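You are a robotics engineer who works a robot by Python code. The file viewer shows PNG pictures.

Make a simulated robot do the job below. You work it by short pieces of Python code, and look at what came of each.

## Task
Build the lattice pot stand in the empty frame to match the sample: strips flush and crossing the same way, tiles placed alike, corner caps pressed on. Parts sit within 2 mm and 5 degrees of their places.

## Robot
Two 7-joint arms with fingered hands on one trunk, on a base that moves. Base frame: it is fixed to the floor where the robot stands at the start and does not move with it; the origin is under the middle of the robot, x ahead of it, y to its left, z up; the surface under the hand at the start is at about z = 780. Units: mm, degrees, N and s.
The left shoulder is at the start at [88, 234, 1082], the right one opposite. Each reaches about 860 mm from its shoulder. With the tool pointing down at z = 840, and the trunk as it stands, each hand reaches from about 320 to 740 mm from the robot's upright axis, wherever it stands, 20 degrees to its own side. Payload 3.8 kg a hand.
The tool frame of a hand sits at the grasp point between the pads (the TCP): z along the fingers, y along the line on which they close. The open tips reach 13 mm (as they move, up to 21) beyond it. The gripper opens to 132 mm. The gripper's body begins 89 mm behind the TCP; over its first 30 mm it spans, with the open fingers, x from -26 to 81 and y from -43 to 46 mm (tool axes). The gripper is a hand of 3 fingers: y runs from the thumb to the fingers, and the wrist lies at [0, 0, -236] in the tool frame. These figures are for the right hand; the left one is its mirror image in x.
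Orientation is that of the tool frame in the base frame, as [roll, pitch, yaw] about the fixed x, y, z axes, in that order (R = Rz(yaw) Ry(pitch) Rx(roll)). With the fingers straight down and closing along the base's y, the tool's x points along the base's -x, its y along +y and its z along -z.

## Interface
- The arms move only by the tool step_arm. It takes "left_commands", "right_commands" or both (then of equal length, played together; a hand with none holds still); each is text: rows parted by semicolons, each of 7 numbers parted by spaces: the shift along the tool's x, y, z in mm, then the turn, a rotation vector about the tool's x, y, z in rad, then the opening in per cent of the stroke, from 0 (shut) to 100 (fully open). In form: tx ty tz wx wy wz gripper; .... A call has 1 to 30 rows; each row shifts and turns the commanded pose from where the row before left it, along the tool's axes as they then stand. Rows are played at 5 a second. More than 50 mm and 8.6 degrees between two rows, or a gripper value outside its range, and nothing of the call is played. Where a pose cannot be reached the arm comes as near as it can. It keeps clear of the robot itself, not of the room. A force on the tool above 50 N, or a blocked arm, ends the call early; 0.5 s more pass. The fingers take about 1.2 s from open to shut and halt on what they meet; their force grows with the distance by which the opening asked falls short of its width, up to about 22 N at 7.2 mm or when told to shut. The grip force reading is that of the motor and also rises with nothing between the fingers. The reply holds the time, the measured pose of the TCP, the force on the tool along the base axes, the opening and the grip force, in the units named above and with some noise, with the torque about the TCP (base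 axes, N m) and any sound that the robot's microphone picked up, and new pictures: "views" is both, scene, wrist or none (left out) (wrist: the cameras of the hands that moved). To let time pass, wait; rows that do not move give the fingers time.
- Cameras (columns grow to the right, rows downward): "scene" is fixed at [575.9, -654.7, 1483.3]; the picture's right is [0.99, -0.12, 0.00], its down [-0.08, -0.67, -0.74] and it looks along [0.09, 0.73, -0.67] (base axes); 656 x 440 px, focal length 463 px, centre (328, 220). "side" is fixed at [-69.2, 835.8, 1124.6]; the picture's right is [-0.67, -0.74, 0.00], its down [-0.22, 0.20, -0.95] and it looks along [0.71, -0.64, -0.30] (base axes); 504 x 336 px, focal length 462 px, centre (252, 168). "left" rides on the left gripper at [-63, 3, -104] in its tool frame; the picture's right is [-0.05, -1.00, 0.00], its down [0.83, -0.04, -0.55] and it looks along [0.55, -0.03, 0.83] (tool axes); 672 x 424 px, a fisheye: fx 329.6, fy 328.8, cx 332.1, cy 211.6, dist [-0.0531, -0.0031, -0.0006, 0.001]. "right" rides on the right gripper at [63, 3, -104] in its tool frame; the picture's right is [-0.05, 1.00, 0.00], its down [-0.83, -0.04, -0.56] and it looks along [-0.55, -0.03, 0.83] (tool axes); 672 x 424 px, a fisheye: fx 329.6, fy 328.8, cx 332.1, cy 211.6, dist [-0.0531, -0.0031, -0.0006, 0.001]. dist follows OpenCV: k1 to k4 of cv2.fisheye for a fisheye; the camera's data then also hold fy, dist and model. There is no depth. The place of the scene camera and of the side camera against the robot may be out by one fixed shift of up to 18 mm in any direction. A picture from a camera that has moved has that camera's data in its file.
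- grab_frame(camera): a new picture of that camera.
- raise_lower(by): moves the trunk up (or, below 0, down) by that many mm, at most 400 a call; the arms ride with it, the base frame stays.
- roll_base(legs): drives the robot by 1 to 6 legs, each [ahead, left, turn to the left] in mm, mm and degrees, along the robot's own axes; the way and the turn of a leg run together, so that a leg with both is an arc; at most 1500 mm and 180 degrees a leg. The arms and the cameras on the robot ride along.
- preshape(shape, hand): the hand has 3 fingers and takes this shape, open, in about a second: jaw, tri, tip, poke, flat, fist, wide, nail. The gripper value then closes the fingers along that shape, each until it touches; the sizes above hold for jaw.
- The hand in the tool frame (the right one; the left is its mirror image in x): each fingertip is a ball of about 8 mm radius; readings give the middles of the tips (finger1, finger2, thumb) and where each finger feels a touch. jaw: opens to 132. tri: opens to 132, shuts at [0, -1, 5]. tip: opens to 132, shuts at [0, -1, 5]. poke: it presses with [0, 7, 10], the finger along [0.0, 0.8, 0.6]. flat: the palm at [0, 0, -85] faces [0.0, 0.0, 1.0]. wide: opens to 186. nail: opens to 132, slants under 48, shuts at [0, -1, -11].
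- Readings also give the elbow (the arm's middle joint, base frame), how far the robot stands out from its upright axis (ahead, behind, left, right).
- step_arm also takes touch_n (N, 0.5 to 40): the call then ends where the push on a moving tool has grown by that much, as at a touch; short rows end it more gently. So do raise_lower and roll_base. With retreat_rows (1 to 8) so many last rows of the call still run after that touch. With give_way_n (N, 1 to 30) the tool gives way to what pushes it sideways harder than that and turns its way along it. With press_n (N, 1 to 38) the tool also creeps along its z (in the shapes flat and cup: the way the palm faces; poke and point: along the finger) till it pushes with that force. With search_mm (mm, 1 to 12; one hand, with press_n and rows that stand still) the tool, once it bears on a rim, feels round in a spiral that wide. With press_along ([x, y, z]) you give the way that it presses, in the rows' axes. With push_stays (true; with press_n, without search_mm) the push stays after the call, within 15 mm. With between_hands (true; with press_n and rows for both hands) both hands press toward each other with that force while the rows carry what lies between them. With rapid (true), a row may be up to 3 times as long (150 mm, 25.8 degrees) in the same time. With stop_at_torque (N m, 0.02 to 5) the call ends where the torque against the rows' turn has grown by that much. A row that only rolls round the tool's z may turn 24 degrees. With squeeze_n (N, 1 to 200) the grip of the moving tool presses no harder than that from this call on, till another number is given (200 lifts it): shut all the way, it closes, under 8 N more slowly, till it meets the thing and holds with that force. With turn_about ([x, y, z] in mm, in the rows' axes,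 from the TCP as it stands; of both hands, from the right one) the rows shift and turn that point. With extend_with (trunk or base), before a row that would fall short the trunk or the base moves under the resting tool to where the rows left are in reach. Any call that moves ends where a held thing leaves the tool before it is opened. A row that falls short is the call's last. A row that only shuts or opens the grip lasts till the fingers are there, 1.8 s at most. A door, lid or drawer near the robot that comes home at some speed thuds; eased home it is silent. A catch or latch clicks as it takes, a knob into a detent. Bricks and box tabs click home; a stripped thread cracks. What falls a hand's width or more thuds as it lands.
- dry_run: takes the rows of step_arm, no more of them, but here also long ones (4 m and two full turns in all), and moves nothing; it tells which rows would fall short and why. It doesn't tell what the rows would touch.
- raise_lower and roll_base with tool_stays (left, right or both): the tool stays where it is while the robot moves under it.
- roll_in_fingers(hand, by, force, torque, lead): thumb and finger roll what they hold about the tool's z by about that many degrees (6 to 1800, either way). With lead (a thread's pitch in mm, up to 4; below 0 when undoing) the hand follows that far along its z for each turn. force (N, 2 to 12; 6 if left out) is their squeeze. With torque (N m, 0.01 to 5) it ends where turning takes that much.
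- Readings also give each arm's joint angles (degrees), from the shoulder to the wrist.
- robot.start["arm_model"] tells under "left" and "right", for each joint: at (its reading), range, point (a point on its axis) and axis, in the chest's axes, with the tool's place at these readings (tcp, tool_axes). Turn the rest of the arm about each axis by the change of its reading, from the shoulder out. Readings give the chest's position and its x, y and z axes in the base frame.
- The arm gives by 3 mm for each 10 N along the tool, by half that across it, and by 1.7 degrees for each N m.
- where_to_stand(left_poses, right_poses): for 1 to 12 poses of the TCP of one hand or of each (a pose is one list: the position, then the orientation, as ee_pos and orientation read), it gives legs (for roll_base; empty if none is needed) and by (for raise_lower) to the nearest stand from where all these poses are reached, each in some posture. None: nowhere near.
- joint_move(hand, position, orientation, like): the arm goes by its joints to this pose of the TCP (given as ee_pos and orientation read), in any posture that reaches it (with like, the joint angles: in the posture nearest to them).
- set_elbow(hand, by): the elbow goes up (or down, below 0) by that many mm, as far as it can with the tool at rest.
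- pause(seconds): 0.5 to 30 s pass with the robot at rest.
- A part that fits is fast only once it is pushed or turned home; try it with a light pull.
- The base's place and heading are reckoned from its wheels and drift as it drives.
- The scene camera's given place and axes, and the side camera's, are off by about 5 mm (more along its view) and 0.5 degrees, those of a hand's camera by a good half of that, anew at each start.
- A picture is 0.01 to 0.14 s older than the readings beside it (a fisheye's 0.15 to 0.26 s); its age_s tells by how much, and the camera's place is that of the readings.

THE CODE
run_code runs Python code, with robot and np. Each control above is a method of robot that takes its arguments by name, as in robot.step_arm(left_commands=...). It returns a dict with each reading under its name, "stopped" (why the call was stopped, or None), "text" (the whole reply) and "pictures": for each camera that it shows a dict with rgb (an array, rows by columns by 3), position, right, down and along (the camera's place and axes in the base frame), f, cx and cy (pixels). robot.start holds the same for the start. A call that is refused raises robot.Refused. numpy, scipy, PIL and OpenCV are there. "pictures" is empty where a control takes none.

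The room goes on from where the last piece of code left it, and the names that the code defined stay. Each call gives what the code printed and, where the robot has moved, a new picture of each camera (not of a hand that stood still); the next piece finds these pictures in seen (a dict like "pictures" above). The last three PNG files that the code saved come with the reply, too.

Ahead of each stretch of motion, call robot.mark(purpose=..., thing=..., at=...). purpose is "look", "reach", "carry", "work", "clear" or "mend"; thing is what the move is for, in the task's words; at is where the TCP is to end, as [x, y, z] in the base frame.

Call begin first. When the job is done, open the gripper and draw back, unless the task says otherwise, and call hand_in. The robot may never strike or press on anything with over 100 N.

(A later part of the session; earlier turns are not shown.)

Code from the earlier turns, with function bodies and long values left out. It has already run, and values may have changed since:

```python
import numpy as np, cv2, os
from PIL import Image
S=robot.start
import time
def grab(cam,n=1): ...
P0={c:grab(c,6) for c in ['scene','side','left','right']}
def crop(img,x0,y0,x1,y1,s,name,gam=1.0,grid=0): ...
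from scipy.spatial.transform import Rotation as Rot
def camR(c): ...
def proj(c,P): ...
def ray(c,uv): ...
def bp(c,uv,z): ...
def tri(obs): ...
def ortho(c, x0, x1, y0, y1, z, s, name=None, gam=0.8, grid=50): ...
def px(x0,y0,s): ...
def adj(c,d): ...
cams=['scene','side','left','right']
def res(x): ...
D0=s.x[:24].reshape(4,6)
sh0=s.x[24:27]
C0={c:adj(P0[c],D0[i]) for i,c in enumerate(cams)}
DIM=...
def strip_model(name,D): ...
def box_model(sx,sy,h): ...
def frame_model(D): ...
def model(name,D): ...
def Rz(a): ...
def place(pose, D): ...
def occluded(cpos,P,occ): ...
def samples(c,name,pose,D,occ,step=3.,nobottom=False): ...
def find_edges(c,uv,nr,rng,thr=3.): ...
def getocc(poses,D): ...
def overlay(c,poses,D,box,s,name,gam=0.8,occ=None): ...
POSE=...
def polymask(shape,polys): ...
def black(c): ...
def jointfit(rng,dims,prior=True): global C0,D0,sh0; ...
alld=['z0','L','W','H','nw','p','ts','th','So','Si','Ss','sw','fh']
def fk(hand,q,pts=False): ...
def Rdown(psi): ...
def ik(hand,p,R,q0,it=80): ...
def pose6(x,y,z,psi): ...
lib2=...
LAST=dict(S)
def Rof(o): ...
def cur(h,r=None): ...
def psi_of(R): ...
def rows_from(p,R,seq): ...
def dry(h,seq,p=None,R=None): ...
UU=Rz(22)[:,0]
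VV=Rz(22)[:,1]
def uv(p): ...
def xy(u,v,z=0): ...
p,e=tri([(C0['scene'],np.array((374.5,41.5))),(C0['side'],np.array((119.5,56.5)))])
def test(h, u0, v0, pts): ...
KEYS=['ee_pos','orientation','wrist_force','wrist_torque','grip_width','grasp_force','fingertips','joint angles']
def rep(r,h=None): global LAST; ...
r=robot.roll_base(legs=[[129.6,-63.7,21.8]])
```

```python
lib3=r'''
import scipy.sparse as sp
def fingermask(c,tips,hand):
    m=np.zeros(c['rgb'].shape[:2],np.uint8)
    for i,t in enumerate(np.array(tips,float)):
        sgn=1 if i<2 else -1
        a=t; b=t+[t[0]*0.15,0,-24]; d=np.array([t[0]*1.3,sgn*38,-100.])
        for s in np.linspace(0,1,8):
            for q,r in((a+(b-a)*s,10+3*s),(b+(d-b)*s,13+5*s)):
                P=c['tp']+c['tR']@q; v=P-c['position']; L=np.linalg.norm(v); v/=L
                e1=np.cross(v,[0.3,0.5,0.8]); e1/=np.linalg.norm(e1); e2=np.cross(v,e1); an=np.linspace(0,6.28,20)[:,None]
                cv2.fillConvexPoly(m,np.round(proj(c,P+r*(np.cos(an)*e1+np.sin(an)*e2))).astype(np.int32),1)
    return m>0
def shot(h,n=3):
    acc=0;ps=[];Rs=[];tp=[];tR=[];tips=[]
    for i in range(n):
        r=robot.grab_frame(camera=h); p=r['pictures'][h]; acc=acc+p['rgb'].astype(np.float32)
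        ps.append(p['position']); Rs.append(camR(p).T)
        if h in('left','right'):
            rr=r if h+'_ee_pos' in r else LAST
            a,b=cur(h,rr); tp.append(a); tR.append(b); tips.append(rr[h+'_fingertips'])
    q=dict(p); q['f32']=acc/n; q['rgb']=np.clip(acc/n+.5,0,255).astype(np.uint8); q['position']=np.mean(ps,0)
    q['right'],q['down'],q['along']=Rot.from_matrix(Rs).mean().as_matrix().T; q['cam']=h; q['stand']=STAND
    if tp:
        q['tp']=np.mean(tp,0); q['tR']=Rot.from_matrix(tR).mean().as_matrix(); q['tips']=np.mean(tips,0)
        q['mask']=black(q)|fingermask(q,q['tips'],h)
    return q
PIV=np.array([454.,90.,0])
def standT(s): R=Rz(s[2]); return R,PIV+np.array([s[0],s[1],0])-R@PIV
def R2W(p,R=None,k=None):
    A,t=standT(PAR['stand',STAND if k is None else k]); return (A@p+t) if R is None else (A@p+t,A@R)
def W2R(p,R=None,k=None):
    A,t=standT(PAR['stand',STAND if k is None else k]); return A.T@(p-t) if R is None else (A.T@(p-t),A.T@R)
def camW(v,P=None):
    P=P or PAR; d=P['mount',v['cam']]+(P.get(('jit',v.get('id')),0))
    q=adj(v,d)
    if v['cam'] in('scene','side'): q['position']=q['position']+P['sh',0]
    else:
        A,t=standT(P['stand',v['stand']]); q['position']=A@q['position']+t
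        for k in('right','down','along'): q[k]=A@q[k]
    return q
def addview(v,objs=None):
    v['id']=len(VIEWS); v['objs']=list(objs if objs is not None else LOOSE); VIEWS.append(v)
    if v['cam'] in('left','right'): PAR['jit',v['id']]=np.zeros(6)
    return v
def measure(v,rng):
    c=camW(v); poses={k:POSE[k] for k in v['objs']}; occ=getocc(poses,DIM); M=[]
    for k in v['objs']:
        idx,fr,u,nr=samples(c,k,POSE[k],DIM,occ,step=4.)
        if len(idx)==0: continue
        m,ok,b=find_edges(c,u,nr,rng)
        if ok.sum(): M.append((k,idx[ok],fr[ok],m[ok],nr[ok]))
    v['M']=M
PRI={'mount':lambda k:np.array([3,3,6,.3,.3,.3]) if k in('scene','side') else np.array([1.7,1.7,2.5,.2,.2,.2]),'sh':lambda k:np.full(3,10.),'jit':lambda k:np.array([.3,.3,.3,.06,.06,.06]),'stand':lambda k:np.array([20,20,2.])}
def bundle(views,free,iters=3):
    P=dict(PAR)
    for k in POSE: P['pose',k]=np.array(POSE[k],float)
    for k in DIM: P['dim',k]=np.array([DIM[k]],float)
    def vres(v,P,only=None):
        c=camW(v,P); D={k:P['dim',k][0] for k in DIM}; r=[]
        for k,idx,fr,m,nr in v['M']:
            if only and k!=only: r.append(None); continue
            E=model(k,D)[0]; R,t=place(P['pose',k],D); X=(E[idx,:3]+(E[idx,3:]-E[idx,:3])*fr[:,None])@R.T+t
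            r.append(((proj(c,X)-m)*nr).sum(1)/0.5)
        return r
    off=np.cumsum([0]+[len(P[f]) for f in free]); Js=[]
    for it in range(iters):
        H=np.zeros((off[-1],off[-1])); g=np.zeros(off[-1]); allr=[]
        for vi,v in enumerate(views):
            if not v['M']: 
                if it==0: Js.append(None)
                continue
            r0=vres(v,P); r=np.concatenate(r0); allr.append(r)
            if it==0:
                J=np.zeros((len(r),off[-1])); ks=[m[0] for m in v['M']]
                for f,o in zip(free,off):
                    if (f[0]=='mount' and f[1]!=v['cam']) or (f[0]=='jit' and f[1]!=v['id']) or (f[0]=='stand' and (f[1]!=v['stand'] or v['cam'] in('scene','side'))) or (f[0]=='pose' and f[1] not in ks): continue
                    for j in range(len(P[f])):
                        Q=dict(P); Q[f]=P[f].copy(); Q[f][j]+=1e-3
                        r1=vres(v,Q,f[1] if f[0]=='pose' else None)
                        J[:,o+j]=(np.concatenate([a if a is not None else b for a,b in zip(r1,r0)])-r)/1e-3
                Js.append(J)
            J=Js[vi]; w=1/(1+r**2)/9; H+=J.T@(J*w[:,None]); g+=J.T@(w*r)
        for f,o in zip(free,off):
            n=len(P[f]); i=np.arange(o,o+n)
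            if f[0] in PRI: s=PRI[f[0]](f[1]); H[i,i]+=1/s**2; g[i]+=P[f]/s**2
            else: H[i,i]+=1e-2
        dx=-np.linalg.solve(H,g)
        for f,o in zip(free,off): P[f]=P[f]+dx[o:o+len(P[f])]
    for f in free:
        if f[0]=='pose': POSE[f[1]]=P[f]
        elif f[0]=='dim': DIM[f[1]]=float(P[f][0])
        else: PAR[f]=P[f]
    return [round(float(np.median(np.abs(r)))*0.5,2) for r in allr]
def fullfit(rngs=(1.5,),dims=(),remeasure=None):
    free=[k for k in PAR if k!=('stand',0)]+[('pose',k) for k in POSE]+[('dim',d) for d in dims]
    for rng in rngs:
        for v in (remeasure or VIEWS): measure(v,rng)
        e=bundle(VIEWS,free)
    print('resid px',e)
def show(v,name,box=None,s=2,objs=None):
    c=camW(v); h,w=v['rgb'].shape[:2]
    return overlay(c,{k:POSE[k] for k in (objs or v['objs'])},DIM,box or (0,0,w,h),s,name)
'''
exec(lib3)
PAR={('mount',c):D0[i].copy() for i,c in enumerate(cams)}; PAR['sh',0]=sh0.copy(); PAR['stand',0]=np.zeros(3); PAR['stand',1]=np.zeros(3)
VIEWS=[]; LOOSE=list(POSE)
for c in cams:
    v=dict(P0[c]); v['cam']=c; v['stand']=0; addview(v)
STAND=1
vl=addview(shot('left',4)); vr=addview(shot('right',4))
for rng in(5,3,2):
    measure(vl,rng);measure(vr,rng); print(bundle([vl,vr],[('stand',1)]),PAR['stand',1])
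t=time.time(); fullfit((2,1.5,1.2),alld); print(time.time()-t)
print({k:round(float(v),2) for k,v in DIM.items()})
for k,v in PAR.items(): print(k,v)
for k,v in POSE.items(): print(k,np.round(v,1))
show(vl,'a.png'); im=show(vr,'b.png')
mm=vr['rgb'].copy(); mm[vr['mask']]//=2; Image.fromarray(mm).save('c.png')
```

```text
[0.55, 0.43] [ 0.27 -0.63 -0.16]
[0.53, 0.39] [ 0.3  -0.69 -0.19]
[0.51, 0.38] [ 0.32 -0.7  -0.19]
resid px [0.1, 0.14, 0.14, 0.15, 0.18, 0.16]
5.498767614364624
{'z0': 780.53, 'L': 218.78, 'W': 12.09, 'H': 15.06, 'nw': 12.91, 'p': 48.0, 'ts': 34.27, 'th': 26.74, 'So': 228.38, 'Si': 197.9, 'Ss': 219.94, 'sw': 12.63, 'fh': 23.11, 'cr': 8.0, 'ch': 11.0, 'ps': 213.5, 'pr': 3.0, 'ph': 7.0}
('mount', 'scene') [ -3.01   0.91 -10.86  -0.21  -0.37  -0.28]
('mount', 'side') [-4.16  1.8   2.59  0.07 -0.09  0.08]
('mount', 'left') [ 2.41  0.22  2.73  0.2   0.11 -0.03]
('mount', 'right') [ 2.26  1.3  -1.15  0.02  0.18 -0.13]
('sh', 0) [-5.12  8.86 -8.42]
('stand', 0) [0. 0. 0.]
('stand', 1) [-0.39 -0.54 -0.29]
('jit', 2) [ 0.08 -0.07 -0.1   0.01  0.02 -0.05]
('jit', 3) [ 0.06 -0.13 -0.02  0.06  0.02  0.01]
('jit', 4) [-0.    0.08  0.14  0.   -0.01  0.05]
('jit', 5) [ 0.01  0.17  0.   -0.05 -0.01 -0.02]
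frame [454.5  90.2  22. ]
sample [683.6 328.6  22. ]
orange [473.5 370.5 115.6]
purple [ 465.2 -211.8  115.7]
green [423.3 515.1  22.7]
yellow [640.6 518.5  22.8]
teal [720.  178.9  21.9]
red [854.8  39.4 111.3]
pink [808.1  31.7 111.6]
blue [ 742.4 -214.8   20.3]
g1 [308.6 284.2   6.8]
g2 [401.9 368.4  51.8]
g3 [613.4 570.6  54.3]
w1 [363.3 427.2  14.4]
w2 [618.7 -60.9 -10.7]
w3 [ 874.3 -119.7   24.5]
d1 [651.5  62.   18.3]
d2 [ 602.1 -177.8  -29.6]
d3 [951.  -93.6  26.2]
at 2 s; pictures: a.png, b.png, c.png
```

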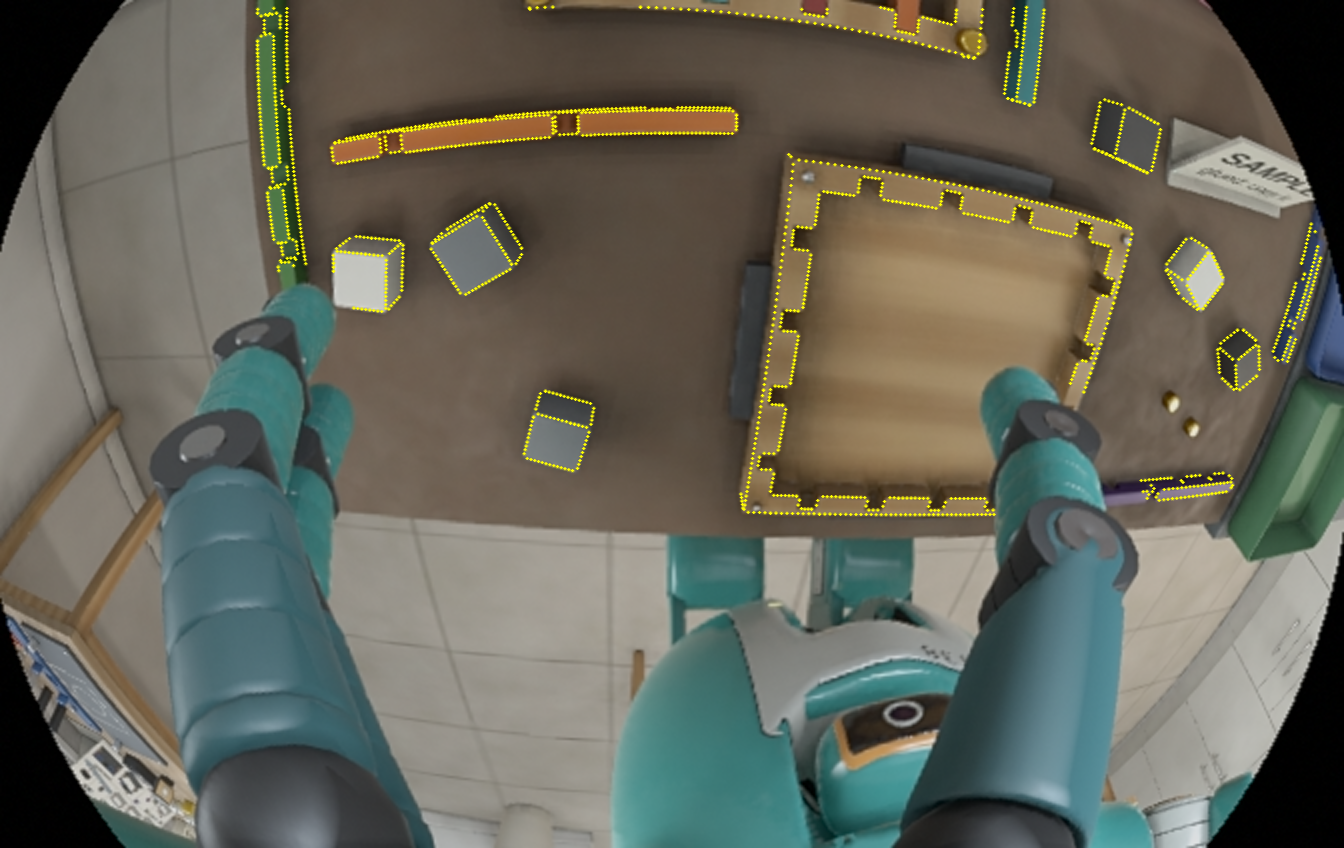

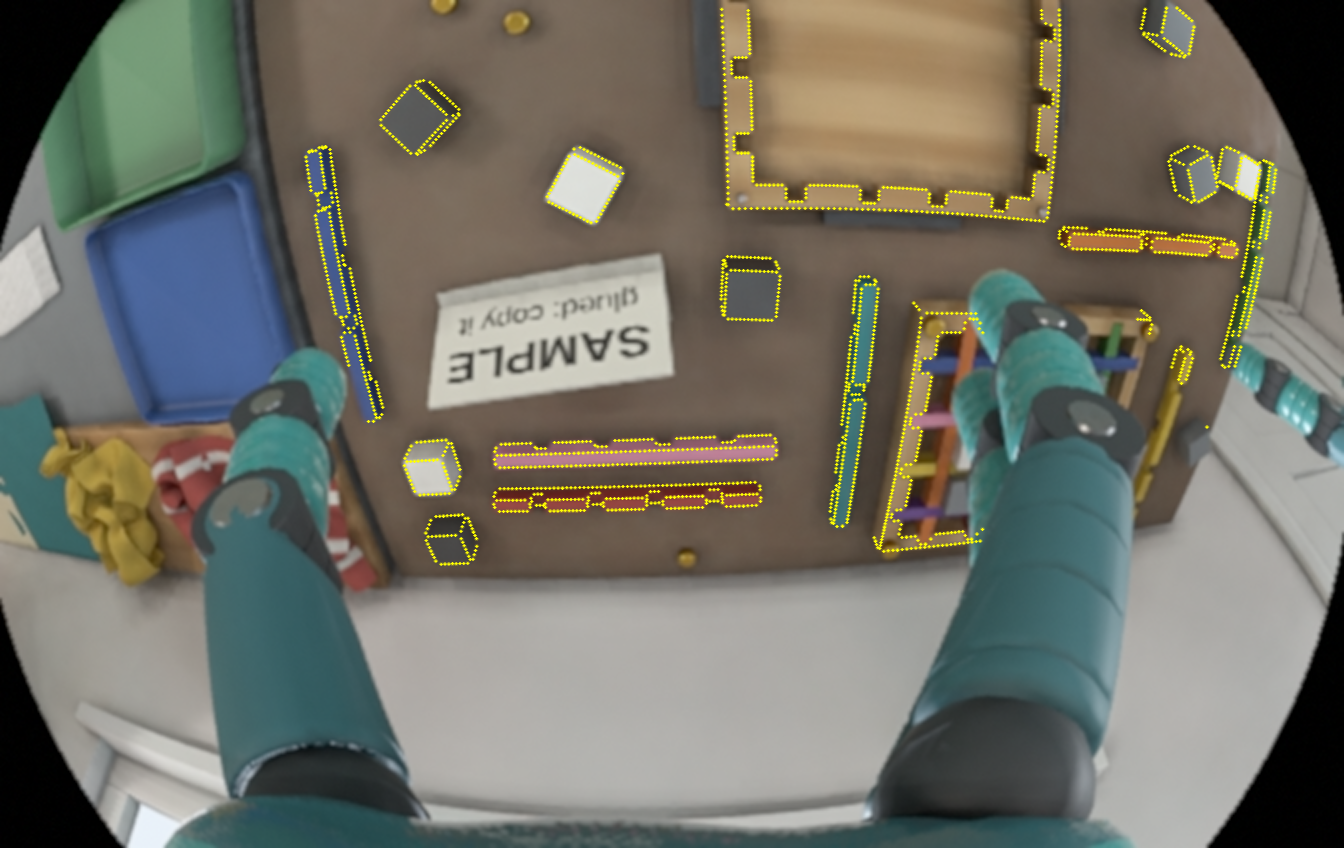

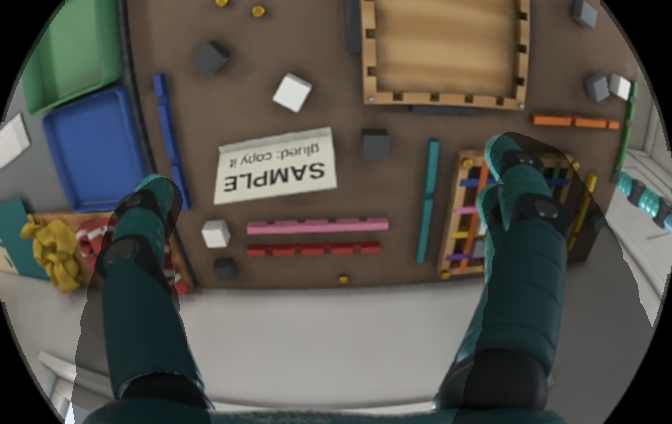

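```python
lib4=r'''
from scipy.interpolate import PchipInterpolator
GRIP={'left':100.,'right':100.}
def pct(mm): return float(np.clip(mm/1.32,0,100))
def plan(p0,R0,wps,g0,g1,vmax=42.,wmax=8.2,blend=35.,ease=2.5,gspan=(0,0.8)):
    # wps: [(p,R)]; corners are rounded off; returns rows as poses
    P=[np.asarray(p0,float)]+[np.asarray(w[0],float) for w in wps]; Rs=[R0]+[w[1] for w in wps]
    X=[];Q=[]
    for i in range(len(P)-1):
        rv=Rot.from_matrix(Rs[i+1]@Rs[i].T).as_rotvec()
        n=max(2,int(40*max(np.linalg.norm(P[i+1]-P[i])/vmax,np.degrees(np.linalg.norm(rv))/wmax)))
        for s in np.arange(n)/n: X.append(P[i]+(P[i+1]-P[i])*s); Q.append((Rot.from_rotvec(rv*s)*Rot.from_matrix(Rs[i])).as_quat())
    X.append(P[-1]); Q.append(Rot.from_matrix(Rs[-1]).as_quat()); X=np.array(X);Q=np.array(Q)
    for i in range(1,len(Q)):
        if Q[i]@Q[i-1]<0: Q[i]*=-1
    k=int(40*blend/vmax)
    if len(P)>2 and k>1:
        def sm(A):
            B=np.vstack([np.repeat(A[:1],2*k,0),A,np.repeat(A[-1:],2*k,0)]); w=np.ones(2*k+1)/(2*k+1)
            return np.stack([np.convolve(B[:,j],w,'valid') for j in range(A.shape[1])],1)
        X=sm(X);Q=sm(Q)
    RR=Rot.from_quat(Q); c=np.maximum(np.linalg.norm(np.diff(X,axis=0),axis=1)/vmax,np.degrees((RR[1:]*RR[:-1].inv()).magnitude())/wmax)
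    s=np.r_[0,np.cumsum(c+1e-9)]; T=s[-1]; n=1
    while True:
        i=np.arange(n)+1; v=np.minimum(1,np.minimum(i,n+1-i)/ease)
        if v.sum()>=T: break
        n+=1
    ss=np.cumsum(v)/v.sum()*T; out=[]
    for j,x in enumerate(ss):
        p=np.array([np.interp(x,s,X[:,a]) for a in range(3)]); q=np.array([np.interp(x,s,Q[:,a]) for a in range(4)])
        f=np.clip(((j+1)/n-gspan[0])/(gspan[1]-gspan[0]),0,1)
        out.append((p,Rot.from_quat(q).as_matrix(),g0+(g1-g0)*f))
    return out
def go(h,wps,g=None,check=True,pk={},world=True,**kw):
    p,R=cur(h); g=GRIP[h] if g is None else g
    if world: wps=[W2R(np.asarray(a,float),b) for a,b in wps]
    seq=plan(p,R,wps,GRIP[h],g,**pk); assert len(seq)<=30,len(seq)
    rows=rows_from(p,R,seq)
    if check:
        d=robot.dry_run(**{h+'_commands':rows})['text']
        if not d.startswith('every row'): print('NOT RUN:',d); return None
    r=robot.step_arm(**{h+'_commands':rows},**kw); GRIP[h]=g; rep(r,h)
    a,b=cur(h); print('rows',len(seq),'err',a-wps[-1][0],np.degrees(Rot.from_matrix(b@wps[-1][1].T).as_rotvec()))
    return r
def mark(purpose,thing,at): robot.mark(purpose=purpose,thing=thing,at=[float(round(a,1)) for a in W2R(np.asarray(at,float))])
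def P3(k,z): return np.array([POSE[k][0],POSE[k][1],z],float)
'''
exec(lib4)
mark('reach','red strip',P3('red',798))
psi=POSE['red'][2]
r=go('right',[(P3('red',900)-UU*20,Rdown(psi)),(P3('red',845),Rdown(psi))],g=pct(34))
if r:
    print(r['text'])
    v=addview(shot('right',3)); show(v,'a.png')
```

```text
t 5.2 stopped None
right uvz [ 810.29 -281.65  846.8 ] psi 111.70 ('pos', [856.8, 42.4, 846.8]) ('orientation', [179.7, 0.1, 111.7]) ('force', [-1.3, -1.2, -0.5]) ('torque', [-0.01, -0.01, -0.03]) ('width', 32.3) ('force', 0.0) ('fingertips', [[12.2, 23.9, 4.9], [-12.8, 24.0, 4.8], [0.3, -24.3, 2.9]]) ('joint angles', [113.9, 39.0, -80.3, 36.8, 96.0, -87.9, 23.2])
rows 14 err [1.35 0.46 1.8 ] [ 0.02 -0.32  0.09]
t: 5.2
left_ee_pos: [485.3, 297.7, 1027.6]
left_orientation: [179.9, 0.0, -157.6]
left_wrist_force: [-0.7, -0.2, -0.5]
left_wrist_torque: [0.0, 0.02, 0.0]
left_grip_width: 131.9
left_grasp_force: 0.1
left_shape: jaw
left_fingertips: [[-12.4, 74.2, 5.0], [11.5, 74.6, 4.8], [-0.9, -74.7, 4.3]]
left_joint angles: [115.6, 70.0, -53.6, 109.7, -70.3, 109.4, -18.5]
left_elbow: [283.9, 489.8, 1152.3]
right_ee_pos: [856.8, 42.4, 846.8]
right_orientation: [179.7, 0.1, 111.7]
right_wrist_force: [-1.3, -1.2, -0.5]
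right_wrist_torque: [-0.01, -0.01, -0.03]
right_grip_width: 32.3
right_grasp_force: 0.0
right_shape: jaw
right_fingertips: [[12.2, 23.9, 4.9], [-12.8, 24.0, 4.8], [0.3, -24.3, 2.9]]
right_joint angles: [113.9, 39.0, -80.3, 36.8, 96.0, -87.9, 23.2]
right_elbow: [623.7, -145.5, 1091.3]
right joints allow a turn about the tool's z of: [150.0, -190.0]
trunk travel left (down, up): [-375.0, 107.0]
robot x, y, heading: [139.5, -35.4, 22.4]
stands out: [757.0, 280.0, 504.0, 351.0]
chest position: [177.0, -22.2, 1074.3]
chest axes: [[0.8262, 0.3381, -0.4506], [-0.3788, 0.9255, -0.0002], [0.417, 0.1708, 0.8927]]
at 5 s; pictures: scene, right, side, a.png
```

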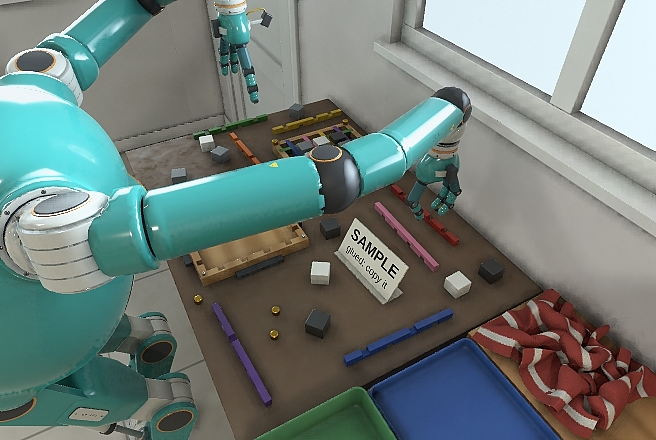

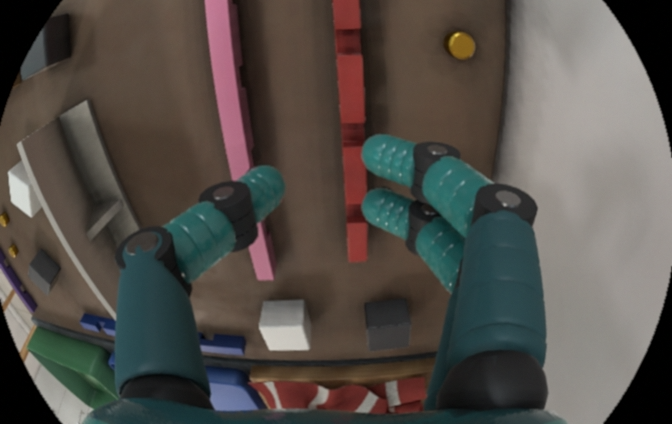

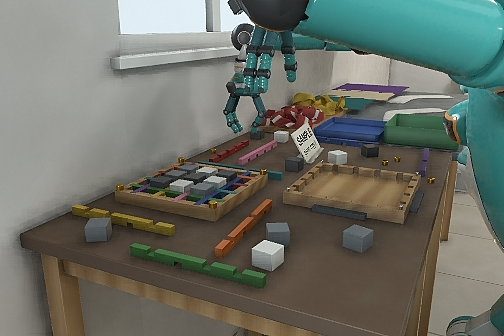

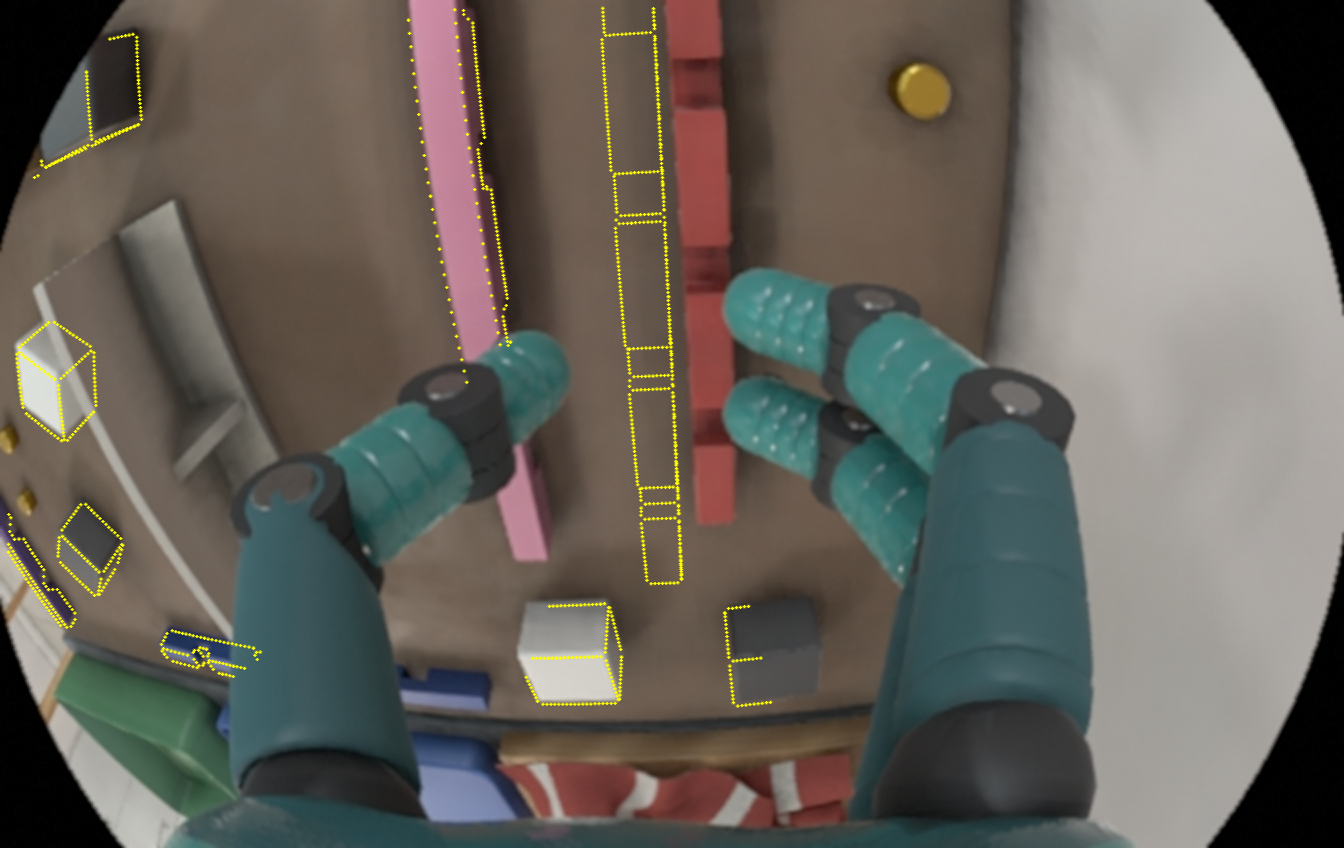

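```python
s1=shot('scene',3); s2=shot('side',3)
crop(s1['f32'],340,150,510,310,6,'a.png',0.8,10)
d=np.abs(s2['f32']*P0['side']['f32'].mean()/s2['f32'].mean()-P0['side']['f32'])
crop(np.vstack([s2['f32'][110:300],np.clip(d[110:300]*3,0,255)]),50,0,460,380,3,'b.png')
c=camW(v); zt=DIM['z0']+DIM['H']
a=bp(c,np.array([357.5,261]),zt); b=bp(c,np.array([347,0.]),zt); print(uv(a),uv(b),uv(P3('red',0)))
dirv=(b-a)/np.linalg.norm(b-a); cen=a+dirv*DIM['L']/2
v['objs']=[k for k in v['objs'] if k!='red']+['red']
OLD_RED=POSE['red'].copy()
POSE['red']=np.array([cen[0],cen[1],np.degrees(np.arctan2(dirv[1],dirv[0]))]); print(POSE['red'],uv(cen))
for w in VIEWS[:-1]:
    w['objs']=[k for k in w['objs'] if k!='red']; w['M']=[m for m in w['M'] if m[0]!='red']
show(v,'c.png');
```

```text
[ 824.31 -365.32] [ 823.84 -210.73] [ 807.32 -283.72]
[859.85  71.37 112.18] [ 823.98 -255.94]
at 5 s; pictures: a.png, b.png, c.png
```

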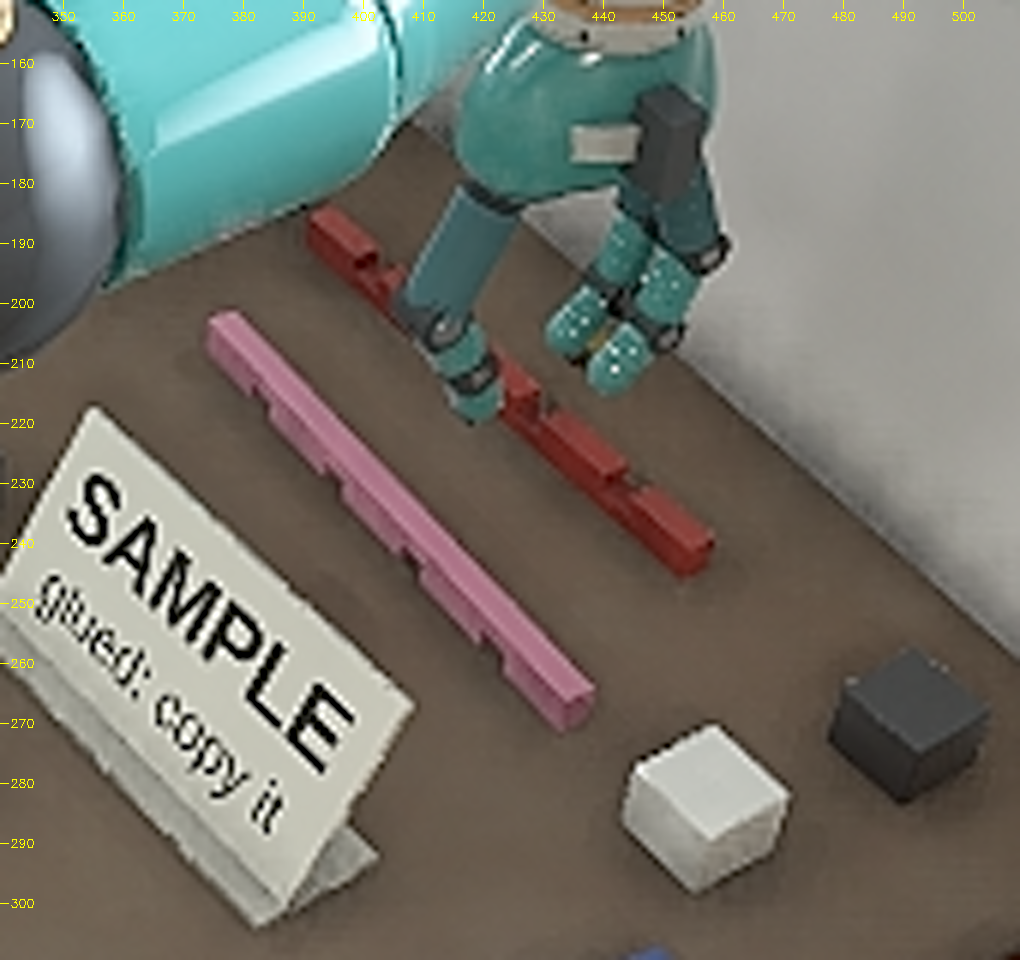

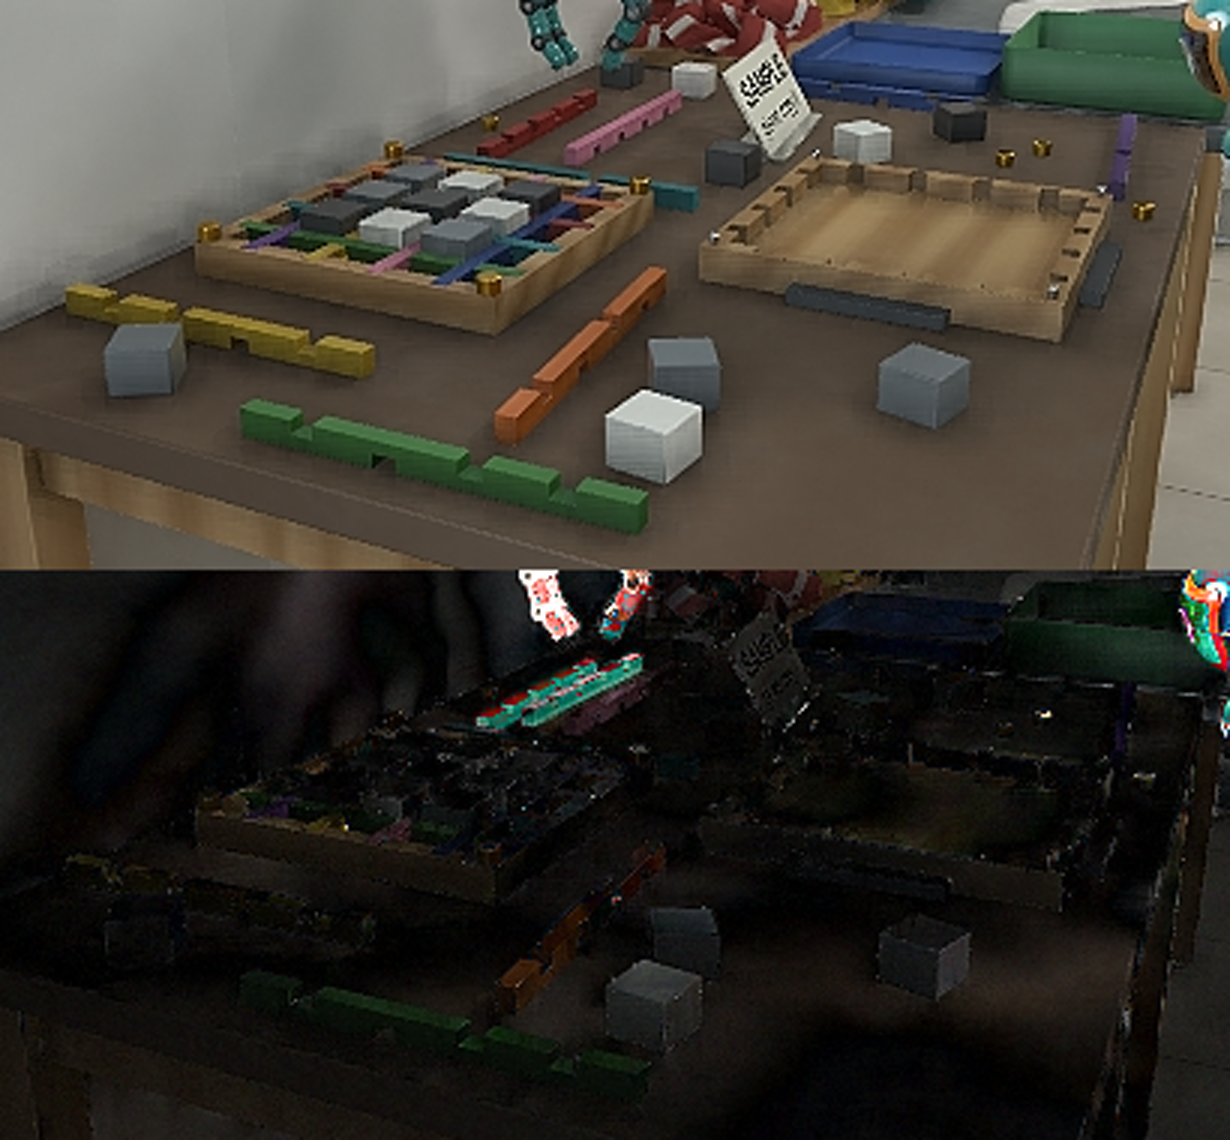

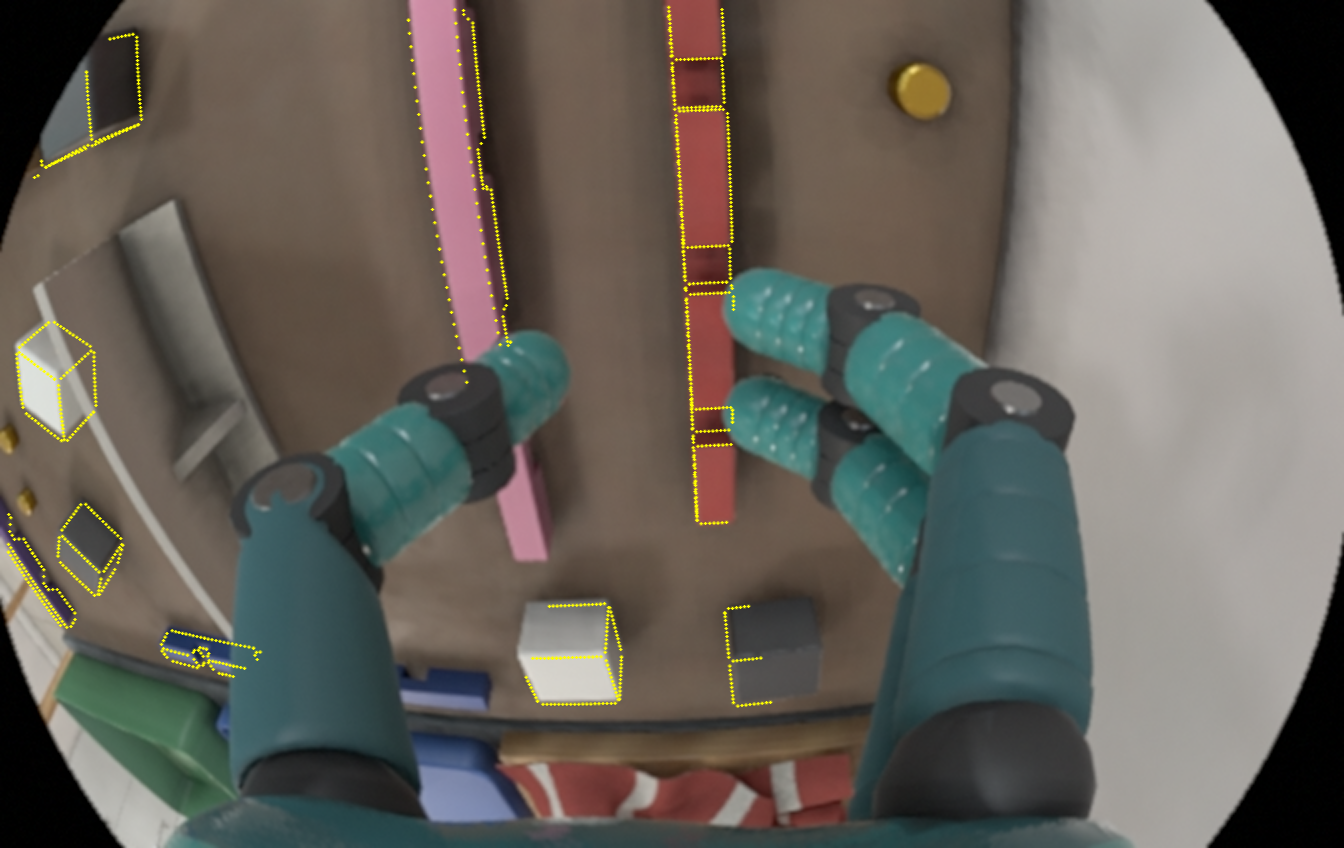

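```python
def toolpt(v,u,x):
    c=adj(v,PAR['mount',v['cam']]); o=v['tR'].T@(c['position']-v['tp']); d=v['tR'].T@ray(c,np.array(u,float)); return o+d*(x-o[0])/d[0]
for u,x in(((437,150),22),((508,199),24),((224,195),10),((141,242),12),((505,385),25),((170,385),13)): print(toolpt(v,u,x))
def fingermask(c,tips,hand):
    m=np.zeros(c['rgb'].shape[:2],np.uint8); cc=adj(c,PAR['mount',hand])
    for i,t in enumerate(np.array(tips,float)):
        sgn=1 if i<2 else -1; w=np.clip((abs(t[1])-8)/66,0,1)
        a=t; b=t+[0,sgn*(16-15*w),-14-5*w]; e=t+[0,sgn*(38-36*w),-38-8*w]; d=np.array([t[0]*1.3,sgn*33,-100.])
        for s in np.linspace(0,1,8):
            for q,r in((a+(b-a)*s,9.5+4*s),(b+(e-b)*s,13.5+2*s),(e+(d-e)*s,15.5)):
                P=c['tp']+c['tR']@q; vv=P-cc['position']; vv/=np.linalg.norm(vv)
                e1=np.cross(vv,[0.3,0.5,0.8]); e1/=np.linalg.norm(e1); e2=np.cross(vv,e1); an=np.linspace(0,6.28,20)[:,None]
                cv2.fillConvexPoly(m,np.round(proj(cc,P+r*(np.cos(an)*e1+np.sin(an)*e2))).astype(np.int32),1)
    return m>0
v['mask']=black(v)|fingermask(v,v['tips'],'right')|polymask((424,672),[[(15,140),(90,98),(150,240),(125,320),(60,250)]])
fullfit((3,2,1.5),alld,remeasure=[v])
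print({k:round(float(x),2) for k,x in DIM.items()})
for k,x in PAR.items(): print(k,x)
print(POSE['red'],POSE['pink'])
c=camW(v); im=cv2.resize(v['rgb'],None,fx=2,fy=2,interpolation=cv2.INTER_CUBIC)
cs,_=cv2.findContours(cv2.resize(v['mask'].astype(np.uint8),None,fx=2,fy=2),cv2.RETR_LIST,cv2.CHAIN_APPROX_NONE); cv2.drawContours(im,cs,-1,(255,0,0),1)
cc=adj(v,PAR['mount','right'])
for t in v['tips']:
    P=v['tp']+v['tR']@t; u=proj(cc,P); rad=8/np.linalg.norm(P-cc['position'])*329
    cv2.circle(im,tuple(np.round((u*2+.5)*8).astype(int)),int(rad*16),(255,255,0),1,cv2.LINE_AA,3)
Image.fromarray(im).save('a.png')
show(v,'b.png',(180,0,500,290),4)
pg,Rg=W2R(P3('red',DIM['z0']+10.5+5),Rdown(POSE['red'][2]))
print(dry('right',[(pg+[0,0,30],Rg,26),(pg,Rg,26)]))
```

```text
[ 22.    38.18 -12.19]
[ 24.    47.02 -45.9 ]
[ 10.   -32.22 -14.37]
[ 12.   -51.33 -42.04]
[ 25.    26.79 -91.21]
[ 13.   -24.32 -84.81]
resid px [0.1, 0.15, 0.14, 0.16, 0.18, 0.17, 0.25]
{'z0': 780.29, 'L': 218.8, 'W': 12.08, 'H': 15.14, 'nw': 13.06, 'p': 48.02, 'ts': 34.28, 'th': 26.78, 'So': 228.36, 'Si': 197.89, 'Ss': 219.93, 'sw': 12.62, 'fh': 23.18, 'cr': 8.0, 'ch': 11.0, 'ps': 213.5, 'pr': 3.0, 'ph': 7.0}
('mount', 'scene') [ -2.52   0.54 -10.63  -0.22  -0.4   -0.3 ]
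('mount', 'side') [-3.73  2.09  2.17  0.07 -0.14  0.07]
('mount', 'left') [ 1.53 -0.59  2.37  0.22  0.13 -0.06]
('mount', 'right') [ 3.39  2.25 -0.58  0.01  0.16 -0.2 ]
('sh', 0) [-4.07  9.34 -8.44]
('stand', 0) [0. 0. 0.]
('stand', 1) [-0.01 -0.86 -0.29]
('jit', 2) [ 0.08 -0.1  -0.1   0.02  0.02 -0.05]
('jit', 3) [ 0.06 -0.15 -0.03  0.06  0.04  0.03]
('jit', 4) [-0.03  0.08  0.13  0.   -0.01  0.05]
('jit', 5) [ 0.04  0.13  0.04 -0.04  0.01 -0.  ]
('jit', 6) [ 0.01  0.08 -0.02 -0.02 -0.03 -0.04]
[860.97  69.92 112.48] [809.21  33.05 111.64]
right hand would fall short: row 1 (row 1: the arm is stretched; short by 6.0 mm and 0.0 degrees; the last pose is in reach with the trunk moved by -50.0 mm; with extend_with the robot looks for a place from which the rows are in reach)
right fingertips at the last pose, as now bent (base frame): [[878.0, 93.0, 790.0], [888.0, 71.0, 790.0], [838.0, 63.0, 791.0]]
at 5 s; pictures: scene, side, a.png, b.png
```

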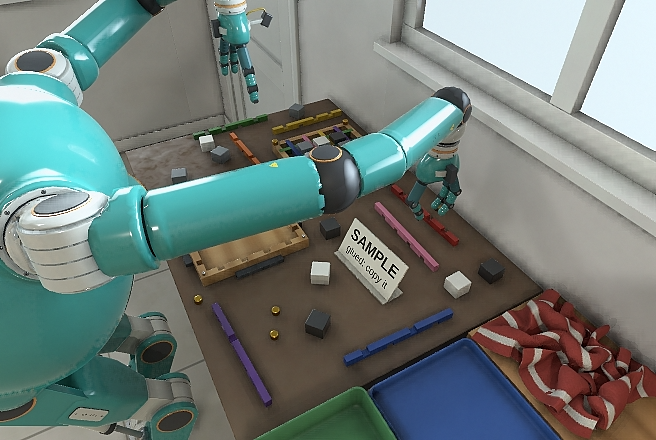

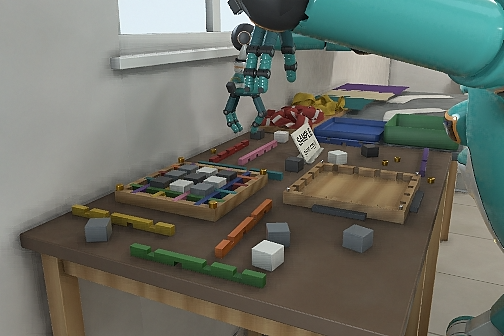

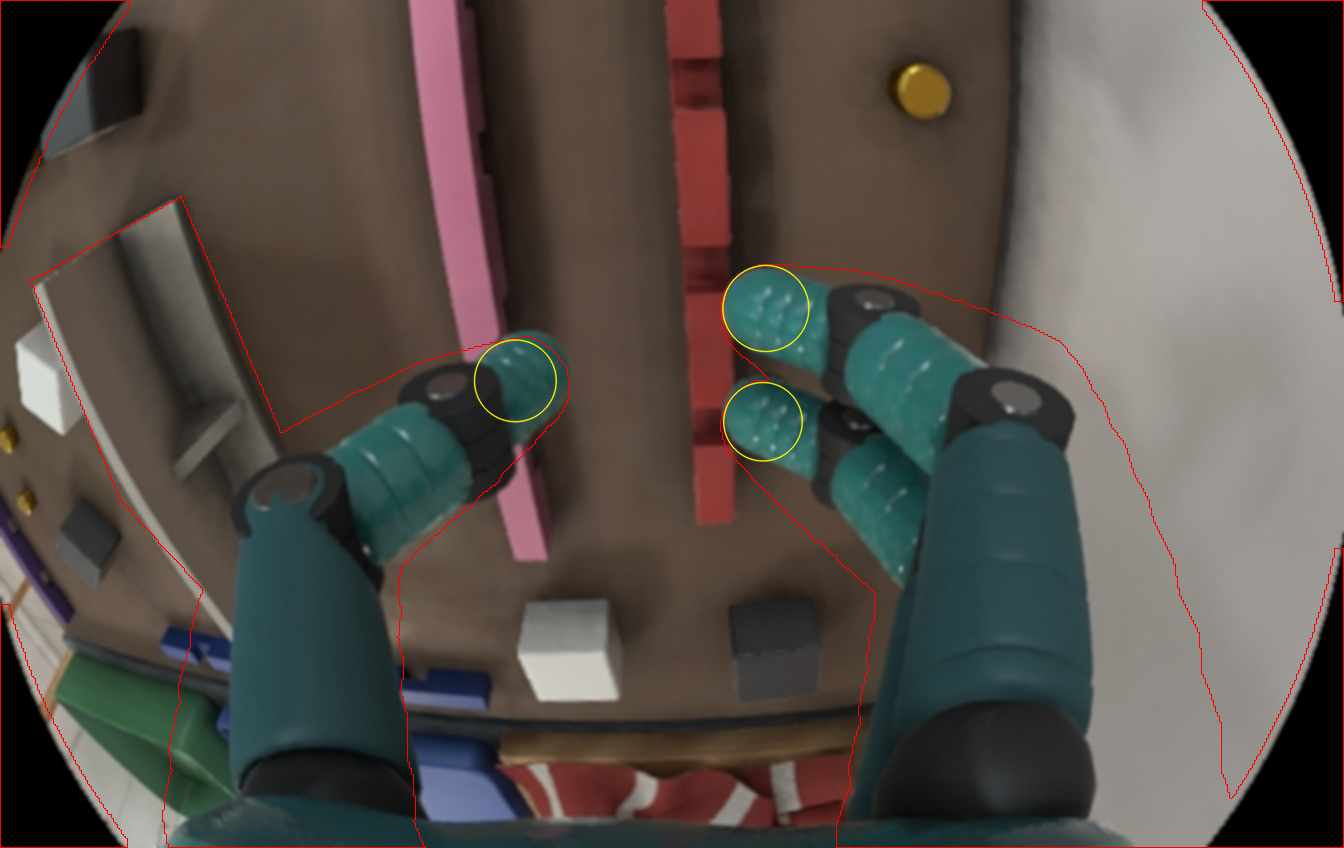

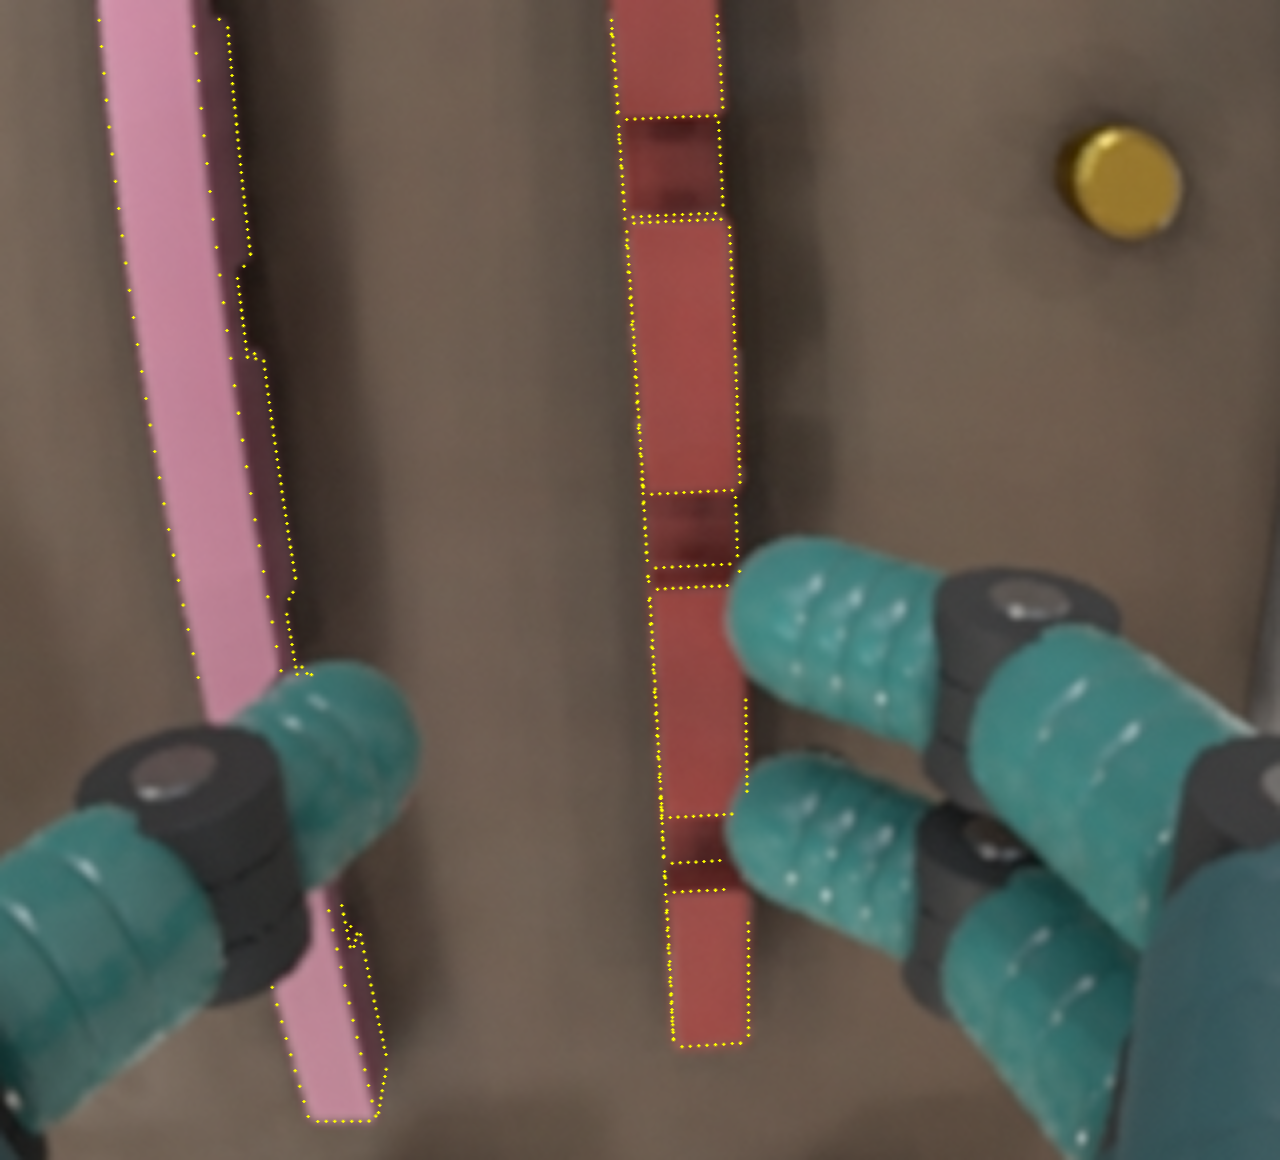

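```python
def tilt(axis,deg): return Rot.from_rotvec(np.asarray(axis,float)/np.linalg.norm(axis)*np.radians(deg)).as_matrix()
Rg=tilt(VV,-3.5)@Rdown(POSE['red'][2]); print(Rg[:,2])
ball=P3('red',DIM['z0']+11)
pg=ball-Rg@np.array([0,0.5,5.0])
mark('reach','red strip',pg)
r=go('right',[(pg+[0,0,24],Rg),(pg,Rg)],pk=dict(vmax=16,blend=10,ease=2),touch_n=4)
if r:
    v=addview(shot('right',2)); show(v,'a.png',(180,0,500,350),3)
```

```text
[ 0.06  0.02 -1.  ]
t 8.3 stopped stopped in row 5 (right hand): the force on the tool changed by as much as was asked; the commanded pose now lies on the row's line, as far along as the tool got
right uvz [ 825.89 -255.06  806.1 ] psi 112.40 ('pos', [861.3, 72.9, 806.1]) ('orientation', [176.8, 0.0, 112.4]) ('force', [0.5, 0.3, -0.4]) ('torque', [-0.01, 0.01, -0.01]) ('width', 34.2) ('force', 0.1) ('fingertips', [[12.1, 25.0, 5.6], [-12.4, 26.4, 5.0], [-0.1, -25.7, 3.7]]) ('joint angles', [111.3, 32.8, -79.7, 30.9, 93.1, -82.0, 22.0])
rows 5 err [0.97 0.35 9.85] [-0.09  0.29 -0.37]
at 8 s; pictures: scene, right, side, a.png
```

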